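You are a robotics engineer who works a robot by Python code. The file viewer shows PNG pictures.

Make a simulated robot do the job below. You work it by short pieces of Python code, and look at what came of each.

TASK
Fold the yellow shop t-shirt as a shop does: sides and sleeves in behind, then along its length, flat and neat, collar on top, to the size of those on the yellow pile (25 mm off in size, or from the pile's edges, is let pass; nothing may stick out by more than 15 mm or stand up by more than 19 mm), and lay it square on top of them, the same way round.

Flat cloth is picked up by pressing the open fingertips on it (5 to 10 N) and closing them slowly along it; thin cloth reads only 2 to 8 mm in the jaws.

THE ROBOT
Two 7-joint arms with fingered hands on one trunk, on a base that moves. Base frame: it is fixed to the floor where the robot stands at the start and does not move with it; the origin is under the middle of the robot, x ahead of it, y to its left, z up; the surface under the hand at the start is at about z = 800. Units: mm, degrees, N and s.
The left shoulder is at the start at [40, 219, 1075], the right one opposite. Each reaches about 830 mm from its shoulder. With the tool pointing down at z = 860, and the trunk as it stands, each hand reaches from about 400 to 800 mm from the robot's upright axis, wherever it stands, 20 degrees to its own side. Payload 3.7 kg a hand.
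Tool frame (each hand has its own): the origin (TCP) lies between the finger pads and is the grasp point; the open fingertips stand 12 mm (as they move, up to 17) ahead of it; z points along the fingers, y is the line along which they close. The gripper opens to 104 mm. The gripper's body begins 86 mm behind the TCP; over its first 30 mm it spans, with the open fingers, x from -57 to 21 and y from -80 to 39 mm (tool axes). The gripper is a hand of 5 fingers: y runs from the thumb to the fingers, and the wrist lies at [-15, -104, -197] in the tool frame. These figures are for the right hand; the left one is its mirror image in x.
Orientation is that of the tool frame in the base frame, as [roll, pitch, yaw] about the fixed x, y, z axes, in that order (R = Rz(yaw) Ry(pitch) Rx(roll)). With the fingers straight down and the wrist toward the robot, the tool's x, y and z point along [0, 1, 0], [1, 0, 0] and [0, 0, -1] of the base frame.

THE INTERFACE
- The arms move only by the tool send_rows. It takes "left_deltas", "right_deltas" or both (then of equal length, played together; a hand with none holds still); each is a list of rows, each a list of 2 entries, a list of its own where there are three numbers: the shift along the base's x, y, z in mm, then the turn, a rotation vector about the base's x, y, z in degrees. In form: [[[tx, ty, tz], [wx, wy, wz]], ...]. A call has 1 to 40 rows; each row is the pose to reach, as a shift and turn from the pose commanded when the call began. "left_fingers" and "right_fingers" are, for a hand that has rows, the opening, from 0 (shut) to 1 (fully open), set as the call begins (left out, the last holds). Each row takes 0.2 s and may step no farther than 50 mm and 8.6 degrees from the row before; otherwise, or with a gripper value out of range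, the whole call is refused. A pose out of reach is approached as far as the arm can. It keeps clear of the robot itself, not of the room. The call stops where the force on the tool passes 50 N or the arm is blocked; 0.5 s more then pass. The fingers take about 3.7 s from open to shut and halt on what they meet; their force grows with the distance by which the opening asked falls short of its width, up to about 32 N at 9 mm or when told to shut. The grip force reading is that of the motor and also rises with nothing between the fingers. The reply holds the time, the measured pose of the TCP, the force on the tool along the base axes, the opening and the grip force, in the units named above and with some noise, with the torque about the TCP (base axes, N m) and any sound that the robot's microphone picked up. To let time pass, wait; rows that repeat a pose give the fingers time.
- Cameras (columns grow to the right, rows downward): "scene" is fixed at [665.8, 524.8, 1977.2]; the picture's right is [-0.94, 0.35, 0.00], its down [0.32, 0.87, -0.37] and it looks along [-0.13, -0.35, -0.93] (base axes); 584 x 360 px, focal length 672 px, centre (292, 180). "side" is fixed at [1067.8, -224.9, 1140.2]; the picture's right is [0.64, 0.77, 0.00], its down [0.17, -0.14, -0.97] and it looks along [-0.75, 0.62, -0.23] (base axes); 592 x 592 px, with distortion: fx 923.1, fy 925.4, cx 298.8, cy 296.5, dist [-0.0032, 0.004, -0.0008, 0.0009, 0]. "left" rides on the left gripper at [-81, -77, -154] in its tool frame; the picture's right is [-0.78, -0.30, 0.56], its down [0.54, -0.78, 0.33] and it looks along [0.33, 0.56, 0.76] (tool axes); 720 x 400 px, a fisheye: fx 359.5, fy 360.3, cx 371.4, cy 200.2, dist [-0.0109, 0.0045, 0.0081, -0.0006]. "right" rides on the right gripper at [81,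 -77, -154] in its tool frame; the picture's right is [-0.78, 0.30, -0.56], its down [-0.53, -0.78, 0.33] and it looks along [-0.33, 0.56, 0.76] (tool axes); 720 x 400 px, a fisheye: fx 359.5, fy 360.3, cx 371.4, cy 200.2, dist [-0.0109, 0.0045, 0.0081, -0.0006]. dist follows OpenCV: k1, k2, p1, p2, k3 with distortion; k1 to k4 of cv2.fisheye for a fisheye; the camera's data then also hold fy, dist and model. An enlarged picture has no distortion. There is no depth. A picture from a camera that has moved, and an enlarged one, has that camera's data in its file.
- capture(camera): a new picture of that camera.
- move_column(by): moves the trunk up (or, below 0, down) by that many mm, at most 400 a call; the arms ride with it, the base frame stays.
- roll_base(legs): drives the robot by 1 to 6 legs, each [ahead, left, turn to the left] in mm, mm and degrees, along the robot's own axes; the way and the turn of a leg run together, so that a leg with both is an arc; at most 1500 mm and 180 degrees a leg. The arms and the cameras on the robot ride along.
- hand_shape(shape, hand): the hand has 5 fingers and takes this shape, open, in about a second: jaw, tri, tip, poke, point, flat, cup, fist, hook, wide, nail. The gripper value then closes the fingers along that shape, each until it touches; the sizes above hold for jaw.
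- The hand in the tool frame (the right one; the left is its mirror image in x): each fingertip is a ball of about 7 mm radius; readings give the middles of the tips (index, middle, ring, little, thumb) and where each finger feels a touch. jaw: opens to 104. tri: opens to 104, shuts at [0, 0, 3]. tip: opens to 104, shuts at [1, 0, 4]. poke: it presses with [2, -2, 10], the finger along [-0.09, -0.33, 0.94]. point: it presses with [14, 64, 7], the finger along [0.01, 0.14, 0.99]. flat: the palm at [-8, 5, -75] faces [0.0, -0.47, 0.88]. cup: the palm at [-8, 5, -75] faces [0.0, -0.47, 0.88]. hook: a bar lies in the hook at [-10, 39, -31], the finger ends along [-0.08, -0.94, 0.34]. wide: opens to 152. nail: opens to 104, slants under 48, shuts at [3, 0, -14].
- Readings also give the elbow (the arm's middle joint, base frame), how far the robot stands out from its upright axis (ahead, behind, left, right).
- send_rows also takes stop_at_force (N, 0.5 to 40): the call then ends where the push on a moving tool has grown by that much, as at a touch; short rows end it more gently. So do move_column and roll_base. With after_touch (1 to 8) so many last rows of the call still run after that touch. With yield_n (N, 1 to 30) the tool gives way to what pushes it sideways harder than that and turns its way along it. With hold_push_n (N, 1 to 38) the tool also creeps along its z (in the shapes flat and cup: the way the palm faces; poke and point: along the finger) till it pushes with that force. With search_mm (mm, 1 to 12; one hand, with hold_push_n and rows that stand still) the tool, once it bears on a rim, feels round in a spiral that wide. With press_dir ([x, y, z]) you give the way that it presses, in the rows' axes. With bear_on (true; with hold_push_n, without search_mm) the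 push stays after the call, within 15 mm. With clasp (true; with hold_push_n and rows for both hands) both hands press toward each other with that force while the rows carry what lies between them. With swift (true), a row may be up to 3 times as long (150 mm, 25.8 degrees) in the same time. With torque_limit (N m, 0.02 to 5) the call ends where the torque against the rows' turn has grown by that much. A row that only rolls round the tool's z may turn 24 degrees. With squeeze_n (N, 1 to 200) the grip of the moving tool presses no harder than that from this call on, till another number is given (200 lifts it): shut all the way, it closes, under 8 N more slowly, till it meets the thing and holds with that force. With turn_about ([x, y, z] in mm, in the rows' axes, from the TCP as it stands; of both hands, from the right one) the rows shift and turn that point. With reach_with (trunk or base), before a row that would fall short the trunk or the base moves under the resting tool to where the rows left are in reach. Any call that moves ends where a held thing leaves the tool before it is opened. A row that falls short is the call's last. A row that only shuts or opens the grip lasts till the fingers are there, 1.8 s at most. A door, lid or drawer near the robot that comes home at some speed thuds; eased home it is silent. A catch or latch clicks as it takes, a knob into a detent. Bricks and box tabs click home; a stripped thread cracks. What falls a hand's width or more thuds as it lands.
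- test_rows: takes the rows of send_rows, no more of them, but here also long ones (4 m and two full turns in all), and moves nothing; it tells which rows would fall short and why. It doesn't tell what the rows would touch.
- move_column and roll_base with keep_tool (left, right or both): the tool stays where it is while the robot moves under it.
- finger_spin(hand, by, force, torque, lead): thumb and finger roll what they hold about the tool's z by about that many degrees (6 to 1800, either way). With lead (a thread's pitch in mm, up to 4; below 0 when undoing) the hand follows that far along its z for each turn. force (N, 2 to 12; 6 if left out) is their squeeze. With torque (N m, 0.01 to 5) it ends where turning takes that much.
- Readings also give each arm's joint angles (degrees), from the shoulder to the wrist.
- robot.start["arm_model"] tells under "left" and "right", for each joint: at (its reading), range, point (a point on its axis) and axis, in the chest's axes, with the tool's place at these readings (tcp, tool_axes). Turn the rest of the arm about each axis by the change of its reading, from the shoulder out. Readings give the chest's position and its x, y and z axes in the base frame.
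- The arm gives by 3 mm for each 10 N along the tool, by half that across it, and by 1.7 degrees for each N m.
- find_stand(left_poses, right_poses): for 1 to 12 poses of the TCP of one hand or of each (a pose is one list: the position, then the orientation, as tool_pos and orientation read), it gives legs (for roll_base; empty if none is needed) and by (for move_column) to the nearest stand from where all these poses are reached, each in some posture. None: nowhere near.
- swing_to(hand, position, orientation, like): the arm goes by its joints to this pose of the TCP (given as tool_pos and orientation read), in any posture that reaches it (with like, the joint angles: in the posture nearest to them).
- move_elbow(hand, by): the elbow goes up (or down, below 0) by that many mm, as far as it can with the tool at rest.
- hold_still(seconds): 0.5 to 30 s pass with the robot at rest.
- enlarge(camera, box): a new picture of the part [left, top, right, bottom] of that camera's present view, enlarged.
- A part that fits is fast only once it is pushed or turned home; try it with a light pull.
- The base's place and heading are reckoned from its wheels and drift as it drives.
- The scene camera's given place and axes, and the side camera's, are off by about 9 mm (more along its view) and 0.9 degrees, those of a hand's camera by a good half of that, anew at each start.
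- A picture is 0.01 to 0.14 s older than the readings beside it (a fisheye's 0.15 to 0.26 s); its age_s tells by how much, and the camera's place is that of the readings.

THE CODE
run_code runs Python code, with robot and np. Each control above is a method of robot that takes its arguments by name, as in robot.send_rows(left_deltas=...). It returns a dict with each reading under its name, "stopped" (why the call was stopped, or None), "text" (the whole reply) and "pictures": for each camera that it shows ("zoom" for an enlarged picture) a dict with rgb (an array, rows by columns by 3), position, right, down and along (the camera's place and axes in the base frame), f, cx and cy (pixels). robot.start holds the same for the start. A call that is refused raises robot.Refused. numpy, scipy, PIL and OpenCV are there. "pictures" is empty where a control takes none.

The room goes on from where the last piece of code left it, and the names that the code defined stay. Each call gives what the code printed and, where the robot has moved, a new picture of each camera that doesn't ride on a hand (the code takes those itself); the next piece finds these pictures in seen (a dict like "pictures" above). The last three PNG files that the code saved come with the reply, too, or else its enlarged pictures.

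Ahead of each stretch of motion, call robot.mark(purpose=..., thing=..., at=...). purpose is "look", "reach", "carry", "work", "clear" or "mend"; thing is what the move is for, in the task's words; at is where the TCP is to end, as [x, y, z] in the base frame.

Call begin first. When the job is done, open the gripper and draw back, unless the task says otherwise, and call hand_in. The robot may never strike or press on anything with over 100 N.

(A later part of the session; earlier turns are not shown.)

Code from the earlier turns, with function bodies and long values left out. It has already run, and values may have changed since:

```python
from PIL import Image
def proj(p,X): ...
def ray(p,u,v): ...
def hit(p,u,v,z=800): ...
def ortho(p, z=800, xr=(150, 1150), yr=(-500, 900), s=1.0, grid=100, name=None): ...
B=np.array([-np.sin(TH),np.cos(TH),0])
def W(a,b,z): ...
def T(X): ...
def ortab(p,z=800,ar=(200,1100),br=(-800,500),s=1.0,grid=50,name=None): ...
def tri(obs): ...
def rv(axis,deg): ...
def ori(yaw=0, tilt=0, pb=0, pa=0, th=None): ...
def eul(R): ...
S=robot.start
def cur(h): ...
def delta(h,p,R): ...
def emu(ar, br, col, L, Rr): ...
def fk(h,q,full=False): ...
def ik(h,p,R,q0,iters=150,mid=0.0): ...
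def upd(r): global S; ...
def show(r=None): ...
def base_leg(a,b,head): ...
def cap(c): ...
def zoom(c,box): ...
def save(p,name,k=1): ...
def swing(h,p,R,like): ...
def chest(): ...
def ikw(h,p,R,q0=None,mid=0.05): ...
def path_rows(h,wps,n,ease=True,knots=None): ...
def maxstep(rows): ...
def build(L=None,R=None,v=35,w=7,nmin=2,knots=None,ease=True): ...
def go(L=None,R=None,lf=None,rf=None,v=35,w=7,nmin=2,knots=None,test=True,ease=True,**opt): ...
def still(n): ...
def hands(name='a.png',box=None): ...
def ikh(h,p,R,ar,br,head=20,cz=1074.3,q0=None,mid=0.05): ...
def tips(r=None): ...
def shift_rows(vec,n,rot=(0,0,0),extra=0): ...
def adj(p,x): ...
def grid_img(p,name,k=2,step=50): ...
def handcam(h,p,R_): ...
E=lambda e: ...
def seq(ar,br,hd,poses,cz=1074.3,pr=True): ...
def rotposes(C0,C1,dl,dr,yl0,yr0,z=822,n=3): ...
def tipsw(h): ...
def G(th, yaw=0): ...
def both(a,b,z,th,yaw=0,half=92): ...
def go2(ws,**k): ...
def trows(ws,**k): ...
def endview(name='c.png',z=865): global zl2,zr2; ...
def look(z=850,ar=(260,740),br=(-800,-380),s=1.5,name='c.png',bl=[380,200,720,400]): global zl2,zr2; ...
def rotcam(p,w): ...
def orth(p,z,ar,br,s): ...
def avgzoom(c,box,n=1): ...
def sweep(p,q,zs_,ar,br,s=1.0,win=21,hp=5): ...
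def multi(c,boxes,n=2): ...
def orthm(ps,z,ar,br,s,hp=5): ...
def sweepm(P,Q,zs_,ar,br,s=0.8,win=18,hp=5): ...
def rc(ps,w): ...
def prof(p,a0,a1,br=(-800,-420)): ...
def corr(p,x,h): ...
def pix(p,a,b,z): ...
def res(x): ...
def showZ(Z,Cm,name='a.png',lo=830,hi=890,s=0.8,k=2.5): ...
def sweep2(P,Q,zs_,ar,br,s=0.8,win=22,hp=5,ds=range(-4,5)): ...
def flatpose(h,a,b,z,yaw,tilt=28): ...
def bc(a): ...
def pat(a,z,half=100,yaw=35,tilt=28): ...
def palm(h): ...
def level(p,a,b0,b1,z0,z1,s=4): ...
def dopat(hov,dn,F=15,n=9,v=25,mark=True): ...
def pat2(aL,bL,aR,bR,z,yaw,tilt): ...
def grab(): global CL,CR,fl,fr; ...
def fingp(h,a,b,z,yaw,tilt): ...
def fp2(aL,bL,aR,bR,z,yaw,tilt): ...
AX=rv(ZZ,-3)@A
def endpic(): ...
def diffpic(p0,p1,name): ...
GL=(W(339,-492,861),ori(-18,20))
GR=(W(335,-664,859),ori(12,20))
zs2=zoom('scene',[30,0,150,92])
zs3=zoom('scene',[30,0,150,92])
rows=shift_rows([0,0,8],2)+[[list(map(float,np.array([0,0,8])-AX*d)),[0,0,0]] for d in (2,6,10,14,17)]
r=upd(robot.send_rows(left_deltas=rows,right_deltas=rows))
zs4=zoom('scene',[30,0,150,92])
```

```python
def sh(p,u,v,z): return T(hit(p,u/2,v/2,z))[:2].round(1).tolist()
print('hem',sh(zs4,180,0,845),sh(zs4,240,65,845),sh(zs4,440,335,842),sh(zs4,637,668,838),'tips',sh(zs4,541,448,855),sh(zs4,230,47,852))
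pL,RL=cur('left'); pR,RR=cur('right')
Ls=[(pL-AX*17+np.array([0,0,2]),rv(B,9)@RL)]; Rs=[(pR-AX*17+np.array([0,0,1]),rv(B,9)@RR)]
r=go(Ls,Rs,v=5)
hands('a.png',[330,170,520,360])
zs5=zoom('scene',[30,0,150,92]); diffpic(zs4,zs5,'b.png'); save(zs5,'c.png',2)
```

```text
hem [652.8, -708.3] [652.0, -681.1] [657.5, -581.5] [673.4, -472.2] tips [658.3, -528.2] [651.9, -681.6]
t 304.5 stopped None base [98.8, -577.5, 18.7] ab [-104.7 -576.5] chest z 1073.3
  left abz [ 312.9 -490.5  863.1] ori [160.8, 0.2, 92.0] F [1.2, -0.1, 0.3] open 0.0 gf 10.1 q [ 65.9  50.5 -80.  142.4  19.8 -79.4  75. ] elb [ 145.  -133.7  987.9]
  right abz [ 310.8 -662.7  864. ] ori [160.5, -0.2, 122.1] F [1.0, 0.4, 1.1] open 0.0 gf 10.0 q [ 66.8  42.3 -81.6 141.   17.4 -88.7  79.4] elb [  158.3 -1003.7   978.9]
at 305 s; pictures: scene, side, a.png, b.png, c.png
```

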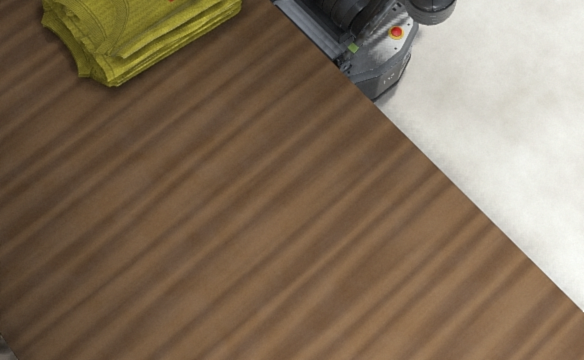

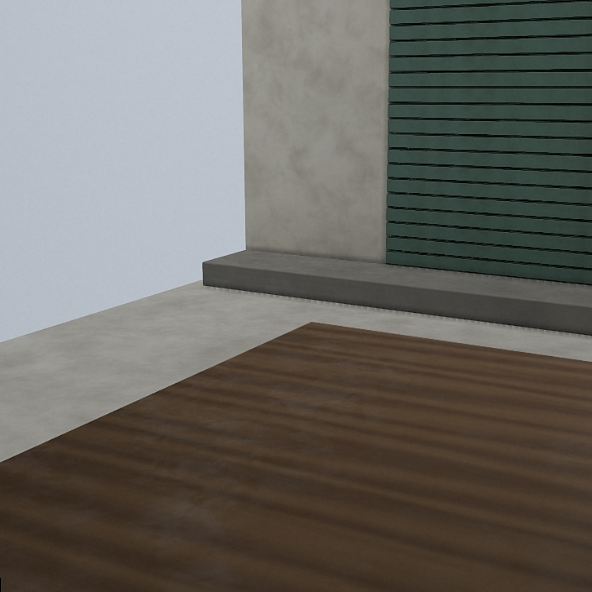

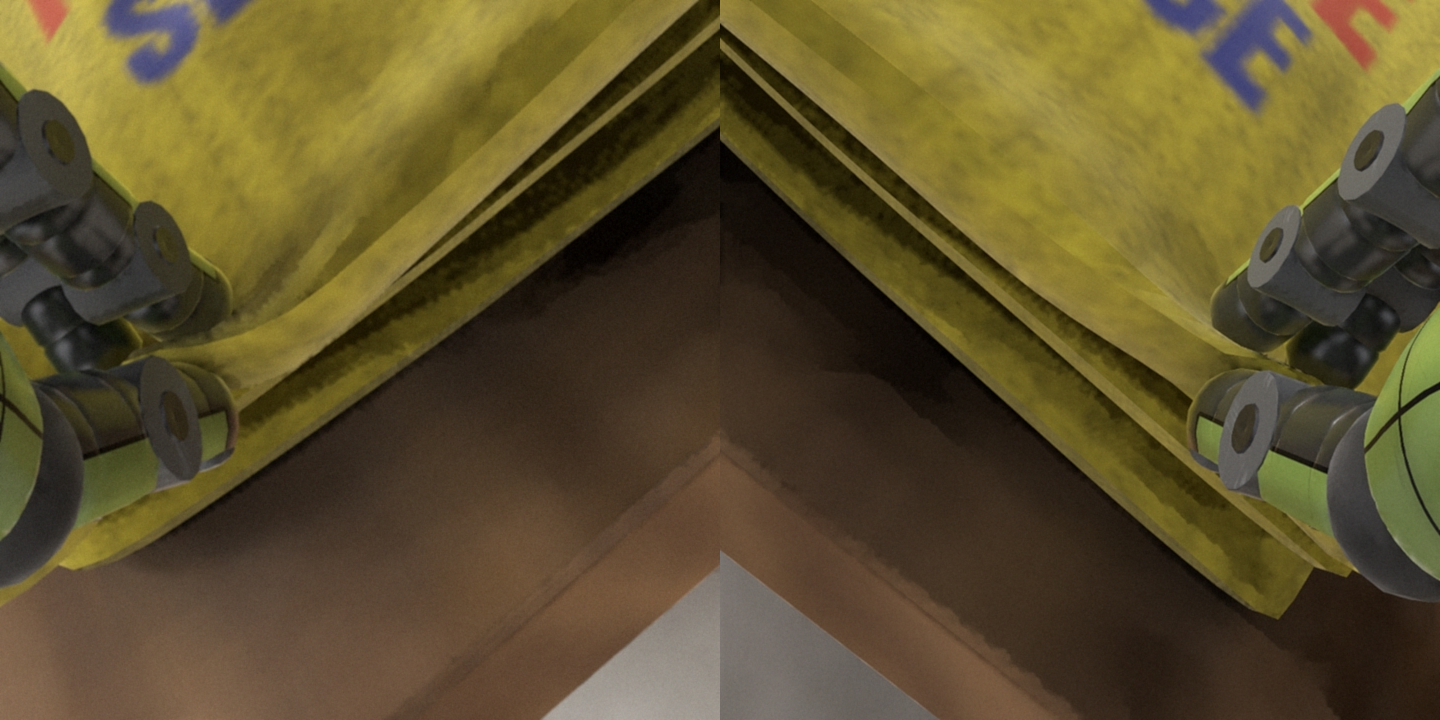

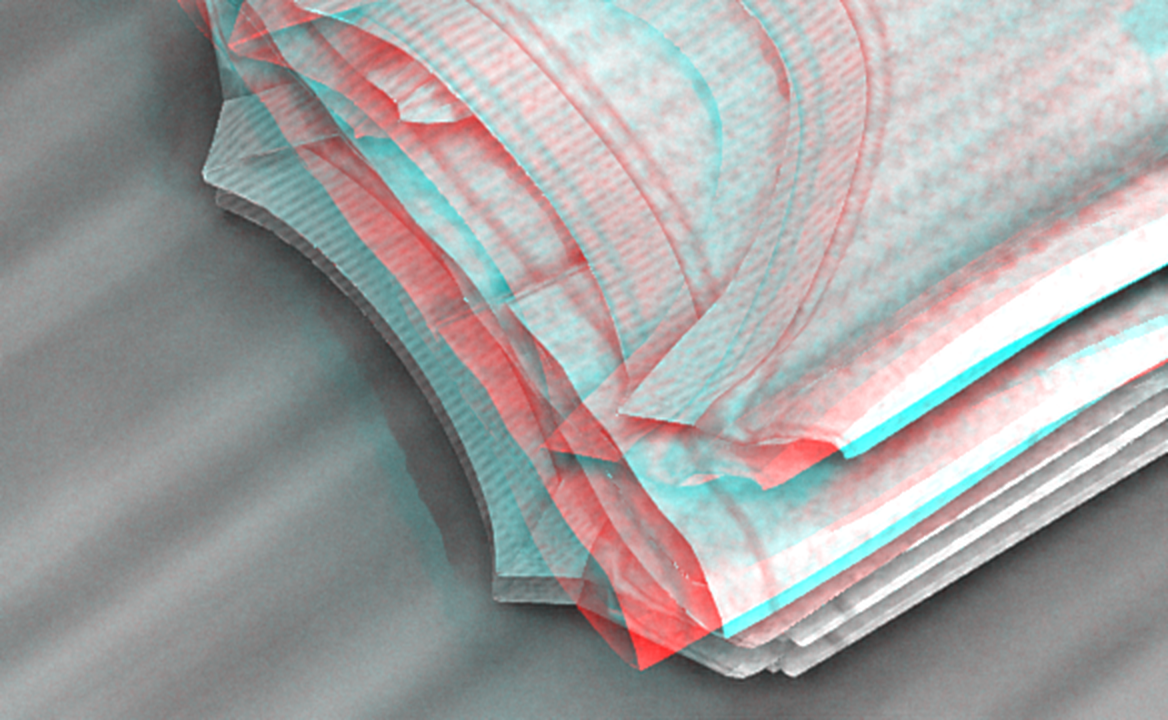

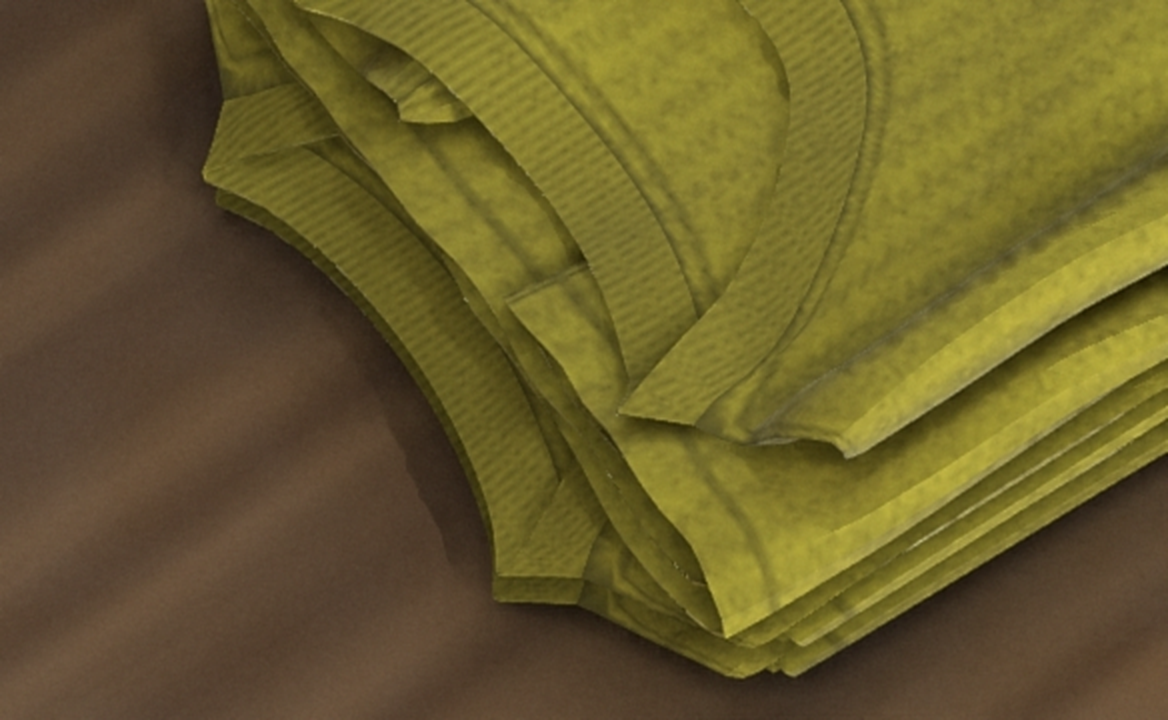

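```python
pL,RL=cur('left'); pR,RR=cur('right')
SL=(W(612,-492,905),ori(-14,2)); SR=(W(604,-702,905),ori(8,2))
up=np.array([0,0,1.])
Ls=[(pL-AX*5+up*4,RL),(pL-AX*8+up*16,rv(B,3)@RL),(W(345,-491,908),ori(-17,14)),SL]
Rs=[(pR-AX*5+up*4,RR),(pR-AX*8+up*16,rv(B,3)@RR),(W(342,-668,908),ori(11,14)),SR]
robot.mark(purpose='mend',thing='yellow shop t-shirt',at=[float(x) for x in SR[0]])
r=go(Ls,Rs,lf=0.25,rf=0.25,v=45,nmin=18,knots=[0.22,0.36,0.53,1],ease=False)
za=avgzoom('left',[330,170,620,400]); zb=avgzoom('right',[123,170,413,400])
Image.fromarray(np.hstack([za['rgb'],zb['rgb']])).save('a.png')
im=np.hstack([np.array(ortab(za,855,(540,700),(-600,-430),4.0,grid=10)),np.array(ortab(zb,855,(540,700),(-760,-590),4.0,grid=10))]); Image.fromarray(im).point(lambda v:min(255,int(v*1.3))).save('b.png')
print(T(za['position']),T(zb['position']))
zs6=zoom('scene',[30,0,150,92]); save(zs6,'c.png',2)
```

```text
t 309.5 stopped None base [98.8, -577.5, 18.7] ab [-104.7 -576.5] chest z 1073.9
  left abz [ 612.4 -492.4  904.4] ori [178.1, 0.3, 95.9] F [-0.3, 0.5, -0.3] open 26.0 gf 0.1 q [ 85.   14.8 -71.1  49.6  61.1 -63.4  21.9] elb [ 253.8 -305.2 1054.1]
  right abz [ 603.8 -701.7  905. ] ori [178.3, 0.0, 118.1] F [0.3, -0.3, 0.0] open 26.0 gf 0.0 q [ 84.1  15.7 -69.4  52.6  56.8 -66.1  27. ] elb [ 241.5 -874.2 1049.9]
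[ 512.6 -550.7 1056.4] [ 511.2 -633.2 1056.5]
at 310 s; pictures: scene, side, a.png, b.png, c.png
```

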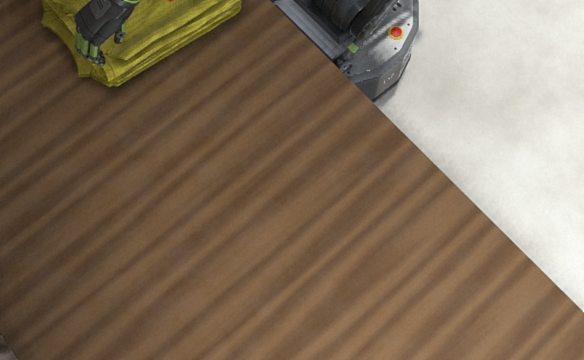

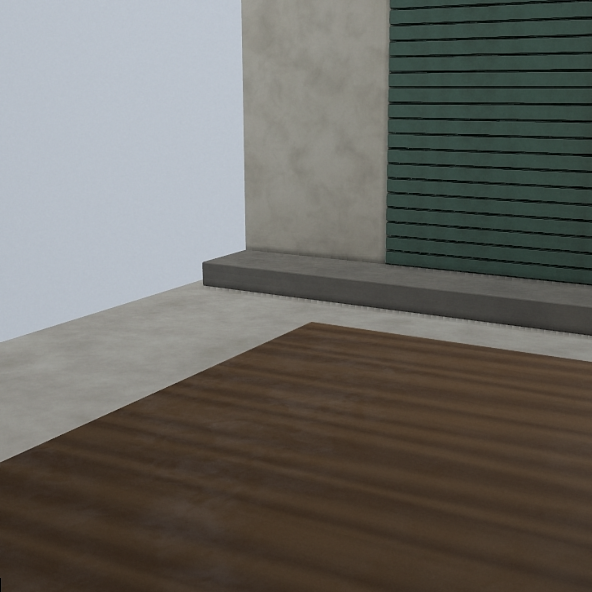

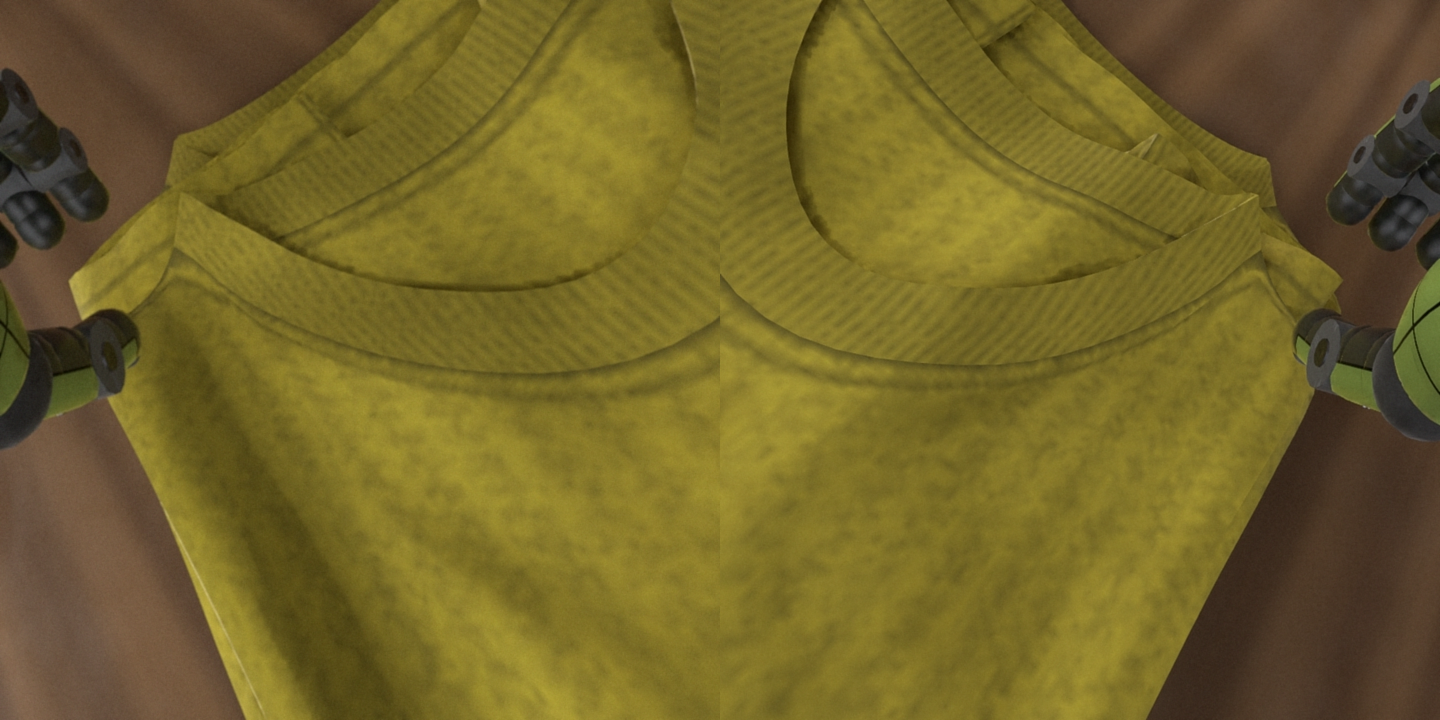

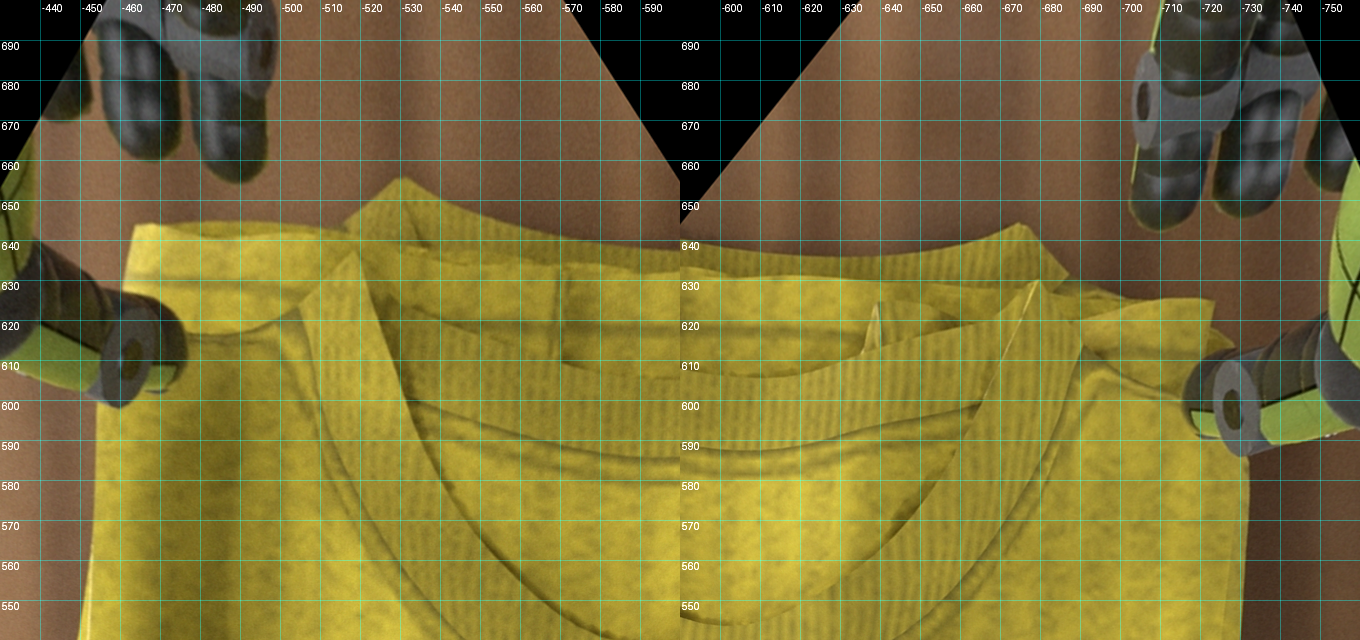

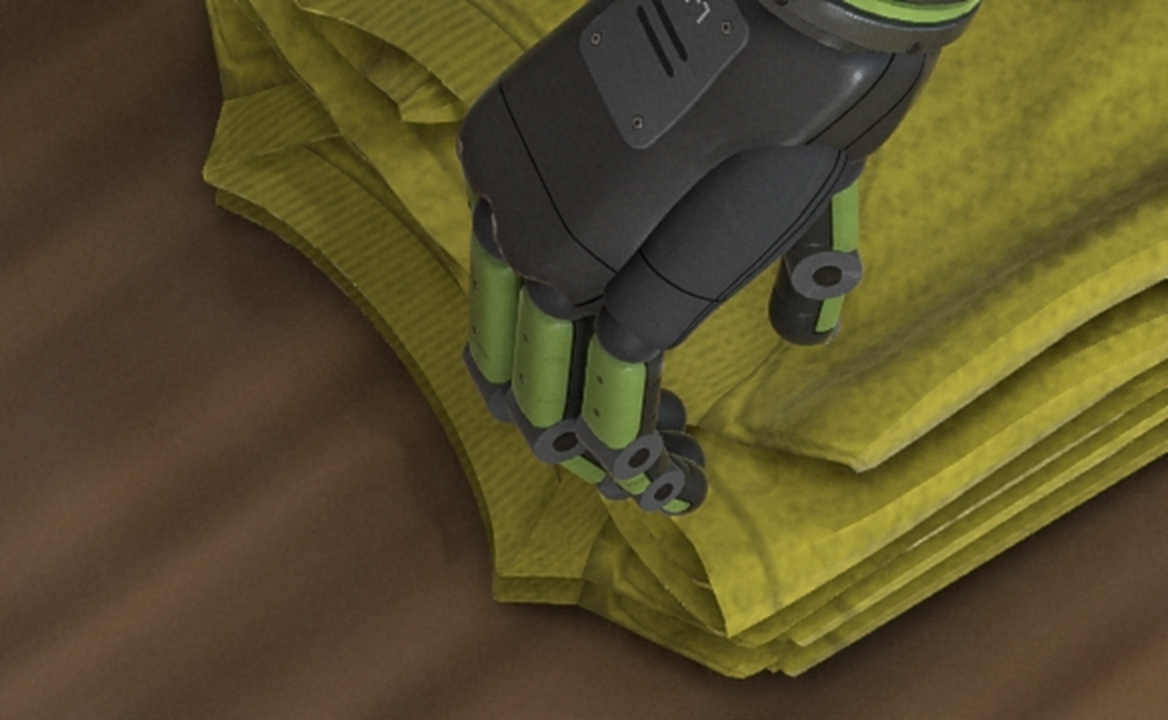

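```python
GL=(W(605,-487,859),ori(-9,0)); GR=(W(598,-708,858),ori(-1,0))
t=build([GL,(GL[0]+AX*40+up*10,GL[1])],[GR,(GR[0]+AX*40+up*10,GR[1])]); print(robot.test_rows(**t)['text'][:300])
print([np.round(ikw(h,p+AX*40+up*10,Rm)[0]) for h,(p,Rm) in (('left',GL),('right',GR))])
robot.mark(purpose='mend',thing='yellow shop t-shirt',at=[float(x) for x in GR[0]])
r=go([(GL[0]+up*16+AX*2,GL[1]),GL],[(GR[0]+up*16+AX*2,GR[1]),GR],v=12,knots=[0.55,1])
print(tipsw('left').round().tolist(),tipsw('right').round().tolist())
hands('a.png',[330,170,520,360])
zs7=zoom('scene',[70,20,150,70]); save(zs7,'c.png',2)
```

```text
every row is in reach
left fingertips at the last pose, as now bent (base frame): [[794.0, -241.0, 865.0], [791.0, -225.0, 865.0], [789.0, -209.0, 869.0], [786.0, -193.0, 881.0], [753.0, -243.0, 866.0]]
right fingertips at the last pose, as now bent (base frame): [[859.0, -437.0, 865.0], [865.0, -45
[array([ 86.,   1., -69.,  20.,  62., -57.,  11.]), array([ 85.,   3., -70.,  26.,  55., -60.,  25.])]
t 311.2 stopped None base [98.8, -577.5, 18.7] ab [-104.7 -576.5] chest z 1073.6
  left abz [ 605.2 -487.4  861.9] ori [179.7, 0.0, 101.2] F [-0.2, 0.4, 4.5] open 26.3 gf 0.1 q [ 82.5  15.5 -75.4  51.6  58.4 -62.1  30.6] elb [ 251.7 -302.5 1039. ]
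  right abz [ 597.7 -708.3  858.6] ori [179.7, 0.3, 109.0] F [0.6, 0.0, 1.9] open 26.0 gf 0.1 q [ 81.2  15.7 -73.8  54.   51.6 -66.2  39.9] elb [ 239.8 -872.6 1032.1]
[[624.0, -497.0, 859.0], [627.0, -480.0, 858.0], [631.0, -464.0, 862.0], [634.0, -449.0, 873.0], [586.0, -484.0, 859.0]] [[617.0, -703.0, 854.0], [619.0, -720.0, 855.0], [618.0, -737.0, 859.0], [619.0, -751.0, 870.0], [577.0, -708.0, 855.0]]
at 311 s; pictures: scene, side, a.png, c.png
```

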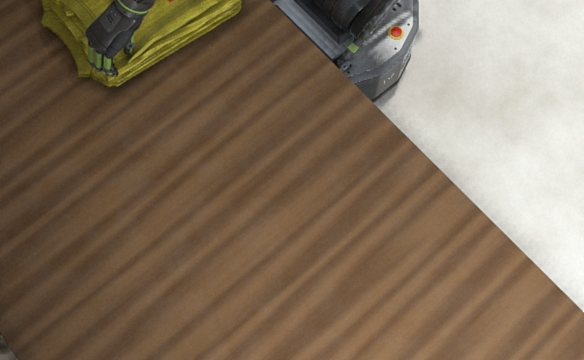

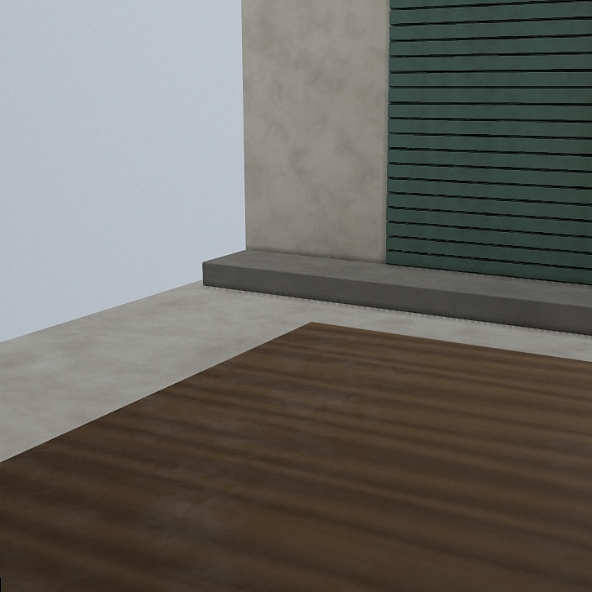

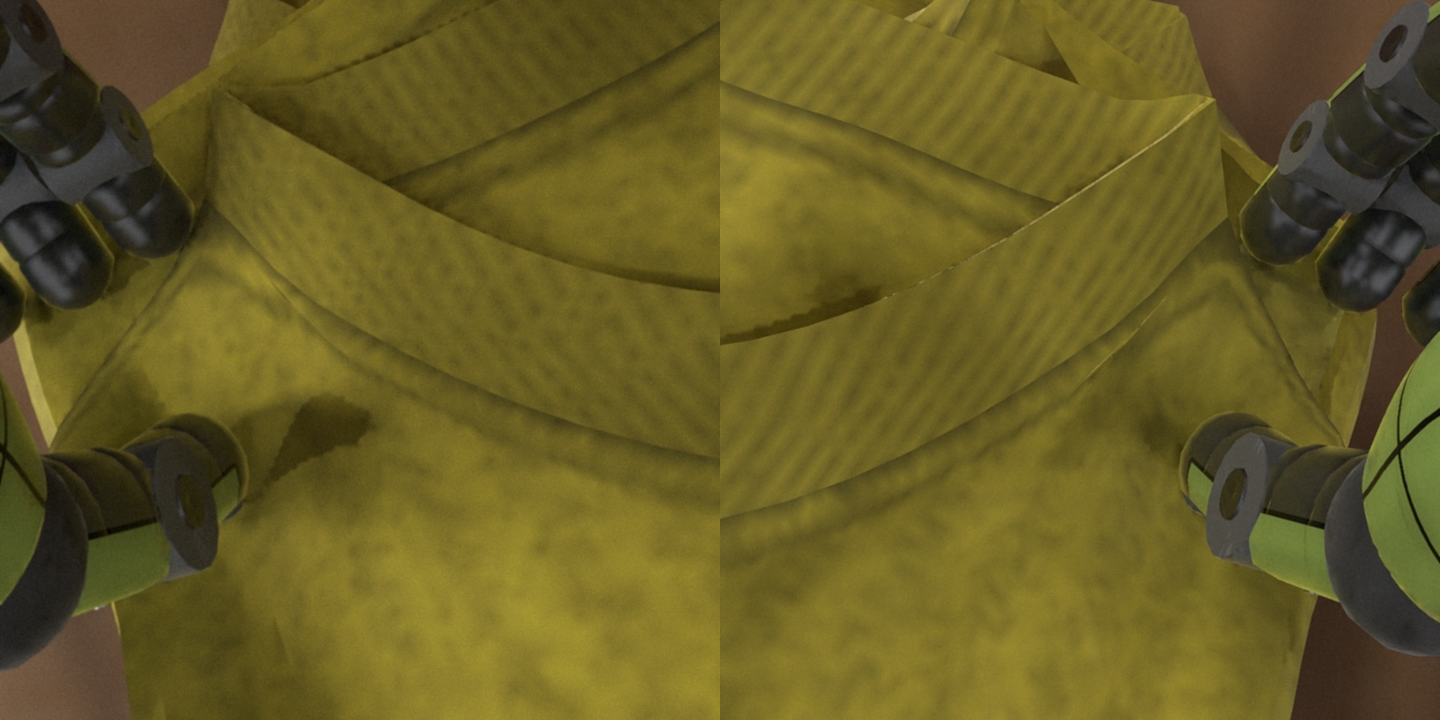

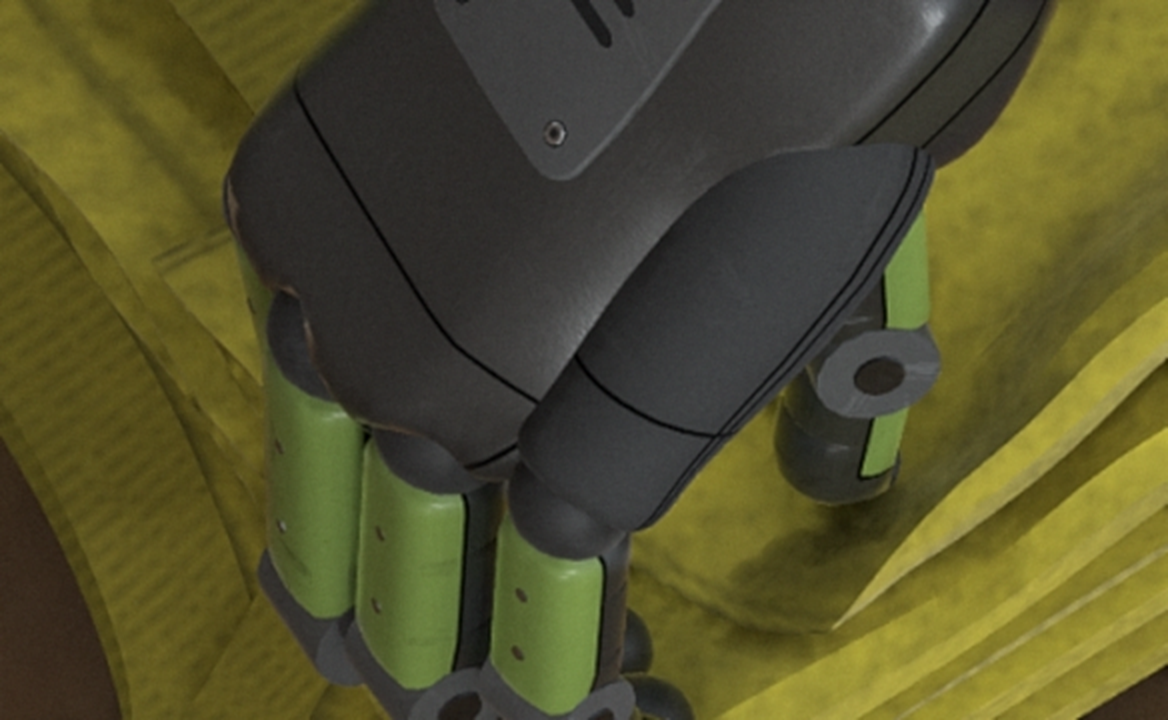

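```python
rows=shift_rows(-7*AX-up*0.5,5,rot=B*3,extra=2)
r=upd(robot.send_rows(left_deltas=rows,right_deltas=rows,left_fingers=0,right_fingers=0,squeeze_n=10)); show()
print(tipsw('left').round().tolist(),tipsw('right').round().tolist())
hands('b.png',[330,170,520,360])
rows=shift_rows(up*12+AX*8,3)
r=upd(robot.send_rows(left_deltas=rows,right_deltas=rows)); show()
hands('a.png',[330,170,520,360])
zs7=zoom('scene',[30,0,150,92]); save(zs7,'c.png',2)
```

```text
t 313.1 stopped None base [98.8, -577.5, 18.7] ab [-104.7 -576.5] chest z 1073.6
  left abz [ 597.9 -487.9  860.6] ori [-177.4, 0.4, 101.1] F [-0.2, -0.9, 3.6] open 0.0 gf 9.3 q [ 82.8  14.7 -74.8  50.   60.4 -64.6  28.9] elb [ 252.7 -305.8 1040.2]
  right abz [ 591.2 -708.4  858.5] ori [-177.2, 0.1, 109.0] F [0.6, 0.4, 2.7] open 0.0 gf 10.3 q [ 81.7  14.7 -73.   52.   54.  -68.7  37.7] elb [ 240.6 -867.8 1035. ]
[[596.0, -493.0, 857.0], [602.0, -478.0, 857.0], [602.0, -461.0, 861.0], [606.0, -445.0, 872.0], [591.0, -485.0, 859.0]] [[594.0, -704.0, 854.0], [593.0, -719.0, 854.0], [591.0, -735.0, 858.0], [593.0, -750.0, 871.0], [581.0, -708.0, 855.0]]
t 314.4 stopped None base [98.8, -577.5, 18.7] ab [-104.7 -576.5] chest z 1073.5
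  left abz [ 606.6 -487.4  870. ] ori [-177.3, 0.4, 101.2] F [-0.2, 0.3, -0.4] open 0.0 gf 10.5 q [ 84.1  12.8 -74.   45.7  61.3 -64.8  26.2] elb [ 255.  -316.2 1046.9]
  right abz [ 599.  -708.3  869.8] ori [-177.1, 0.1, 109.0] F [-0.3, 0.0, 0.1] open 0.0 gf 10.1 q [ 83.1  13.1 -72.3  48.3  54.8 -68.8  35.4] elb [ 243.9 -859.2 1042.9]
at 315 s; pictures: scene, side, b.png, a.png, c.png
```

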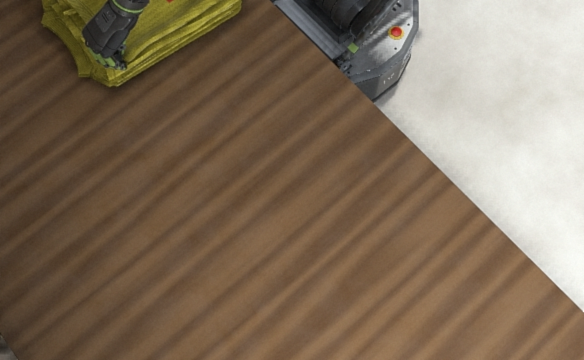

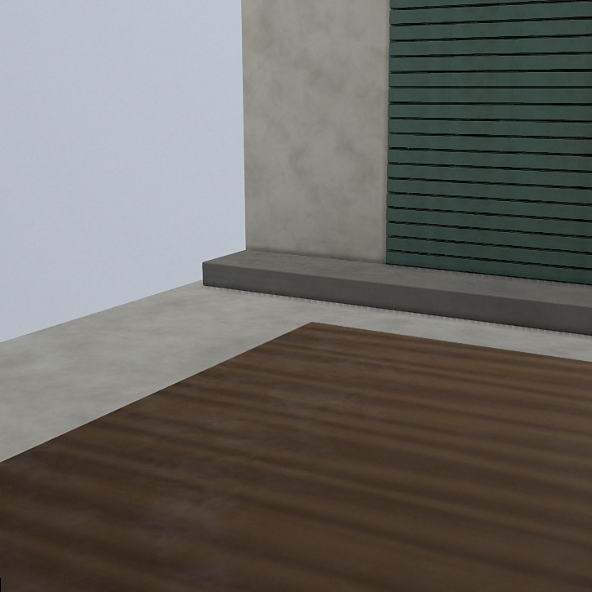

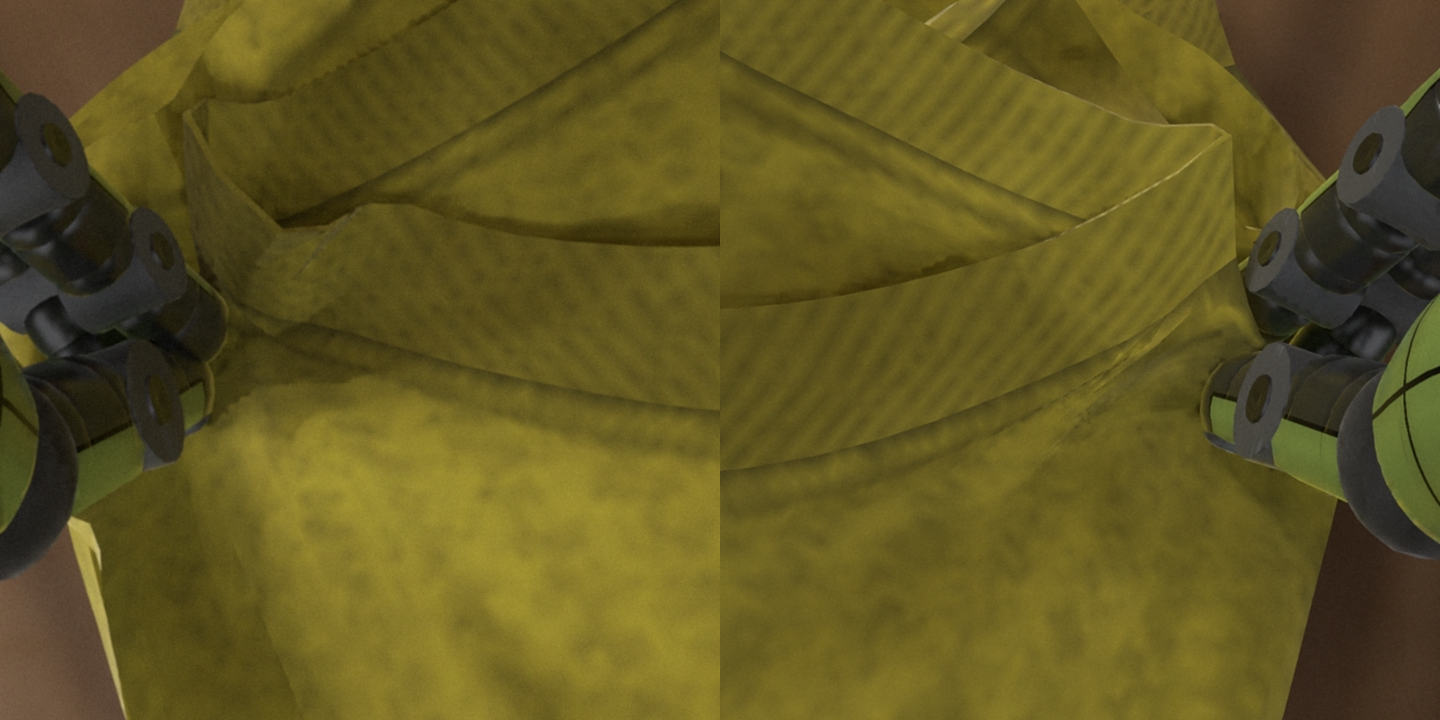

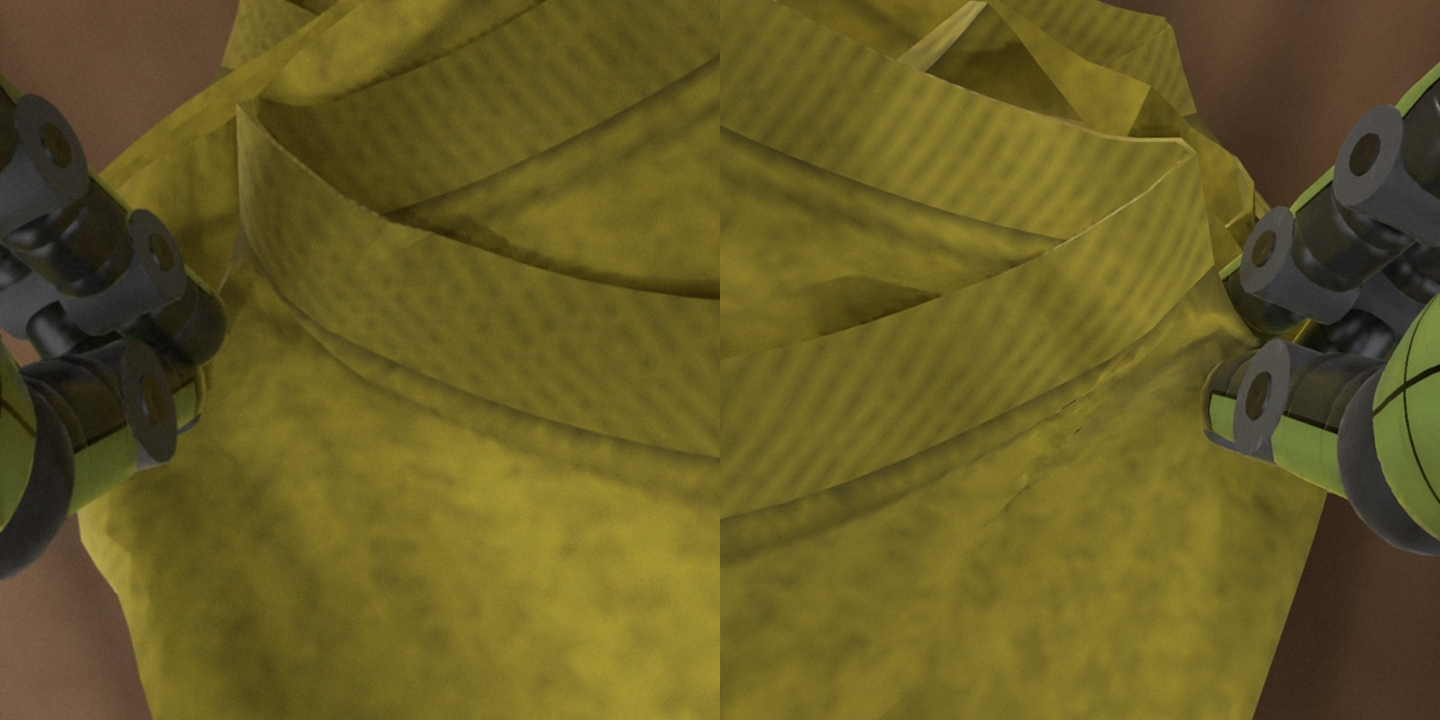

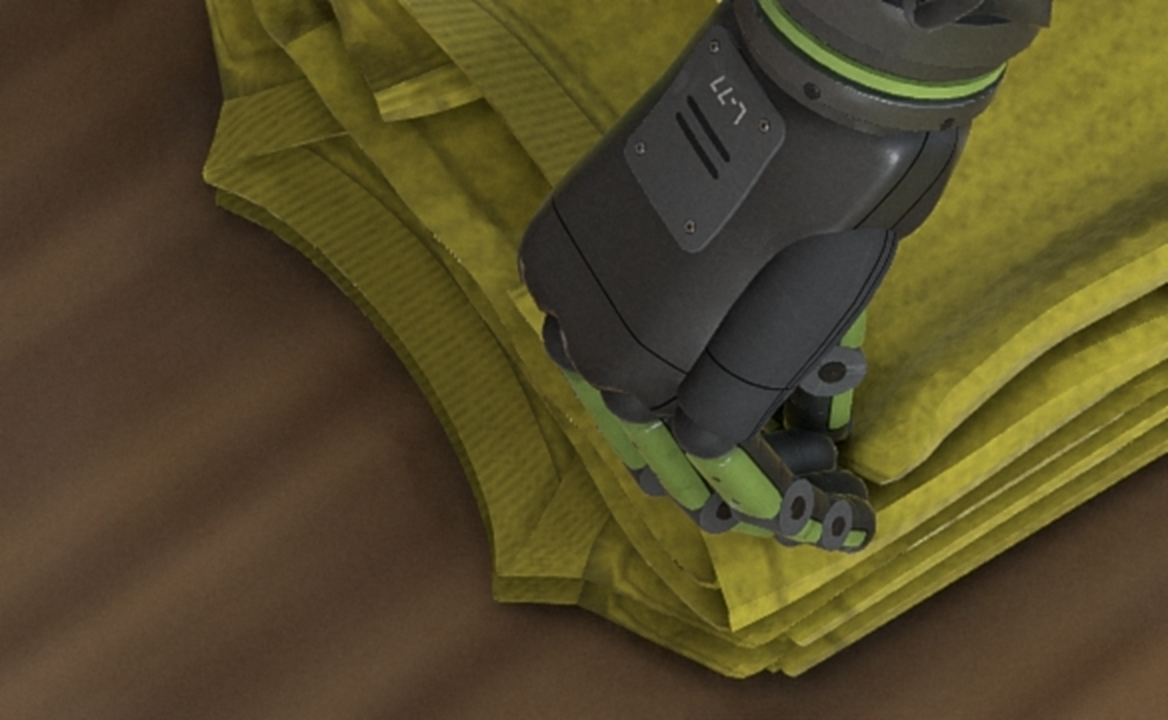

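```python
def at(cam,P,w=110):
    p=cap(cam); u,v=proj(p,P); 
    box=[int(np.clip(u-w/2,0,720-w)),int(np.clip(v-w/2,0,400-w))]; return zoom(cam,box+[box[0]+w,box[1]+w]),(u,v)
a_,u1=at('left',cur('right')[0],170); b_,u2=at('right',cur('left')[0],170); print(u1,u2)
Image.fromarray(np.hstack([a_['rgb'],b_['rgb']])).point(lambda v:min(255,int(v*1.3))).save('a.png')
print(S['left_fingertips'],S['right_fingertips'])
```

```text
(np.float64(668.1625943765767), np.float64(11.028836451040064)) (np.float64(41.11061141205505), np.float64(31.288512483925757))
[[-4.9, -0.8, 3.5], [11.5, 1.7, 3.8], [26.8, 0.1, -0.2], [43.2, 0.6, -11.5], [2.3, -6.1, 2.2]] [[7.0, 3.0, 3.6], [-11.5, 0.8, 4.0], [-26.8, 0.0, 0.2], [-41.4, 1.9, -12.4], [-0.2, -8.5, 4.2]]
at 315 s; pictures: a.png
```

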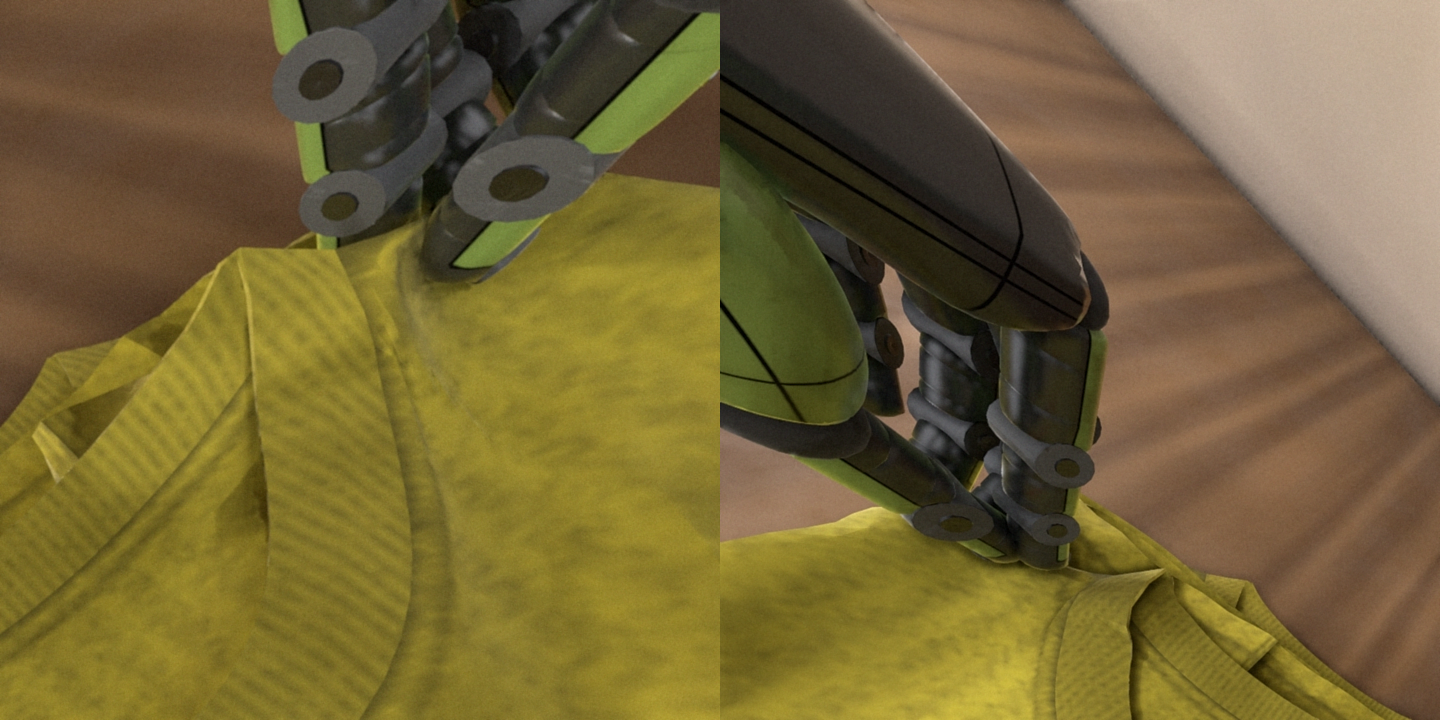

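```python
robot.mark(purpose='mend',thing='yellow shop t-shirt',at=[float(x) for x in W(612,-488,868)])
r=upd(robot.roll_base(legs=[base_leg(25,-578,18.7)],keep_tool='both')); show()
RLb=ori(-9,0,20)
r=go([(W(612,-487,880),ori(-9,0,10)),(W(616,-487,877),RLb)],None,lf=0.26,nmin=6)
print(tipsw('left').round().tolist())
za=avgzoom('left',[330,170,560,400]); b_,u2=at('right',cur('left')[0],170)
Image.fromarray(np.hstack([za['rgb'],b_['rgb']])).point(lambda v:min(255,int(v*1.3))).save('a.png')
ortab(za,858,(560,680),(-560,-440),5.0,grid=10).point(lambda v:min(255,int(v*1.3))).save('b.png'); print(T(za['position']))
zs7=zoom('scene',[30,0,150,92]); save(zs7,'c.png',2)
```

```text
t 318.1 stopped None base [218.4, -536.3, 18.9] ab [  21.8 -578.7] chest z 1073.4
  left abz [ 600.9 -488.   870.3] ori [-177.0, 0.5, 101.1] F [-0.2, 0.3, -0.2] open 0.0 gf 10.1 q [ 79.7  32.1 -75.3  92.6  55.3 -77.5  52. ] elb [ 345.9 -216.3 1029. ]
  right abz [ 593.6 -709.4  870.3] ori [-177.2, 0.0, 108.9] F [0.1, -0.1, 0.1] open 0.0 gf 10.1 q [ 78.2  31.9 -73.4  94.1  51.2 -82.9  58.8] elb [ 329.1 -958.3 1023.1]
t 320.1 stopped None base [218.4, -536.3, 18.9] ab [  21.8 -578.7] chest z 1073.4
  left abz [ 616.1 -487.   877. ] ori [-160.3, 3.0, 101.6] F [-0.1, 0.5, -0.1] open 27.6 gf 0.0 q [ 83.4  22.4 -72.7  68.2  70.7 -85.5  36.6] elb [ 368.2 -266.1 1045.1]
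  right abz [ 593.3 -709.2  870.5] ori [-177.2, 0.0, 108.9] F [0.2, -0.2, 0.1] open 0.0 gf 9.4 q [ 78.2  31.9 -73.4  94.2  51.2 -82.9  58.8] elb [ 329.1 -958.3 1023.1]
[[633.0, -496.0, 866.0], [635.0, -479.0, 865.0], [639.0, -462.0, 867.0], [648.0, -448.0, 878.0], [595.0, -484.0, 882.0]]
[ 585.2 -555.3 1052.2]
at 320 s; pictures: scene, side, a.png, b.png, c.png
```

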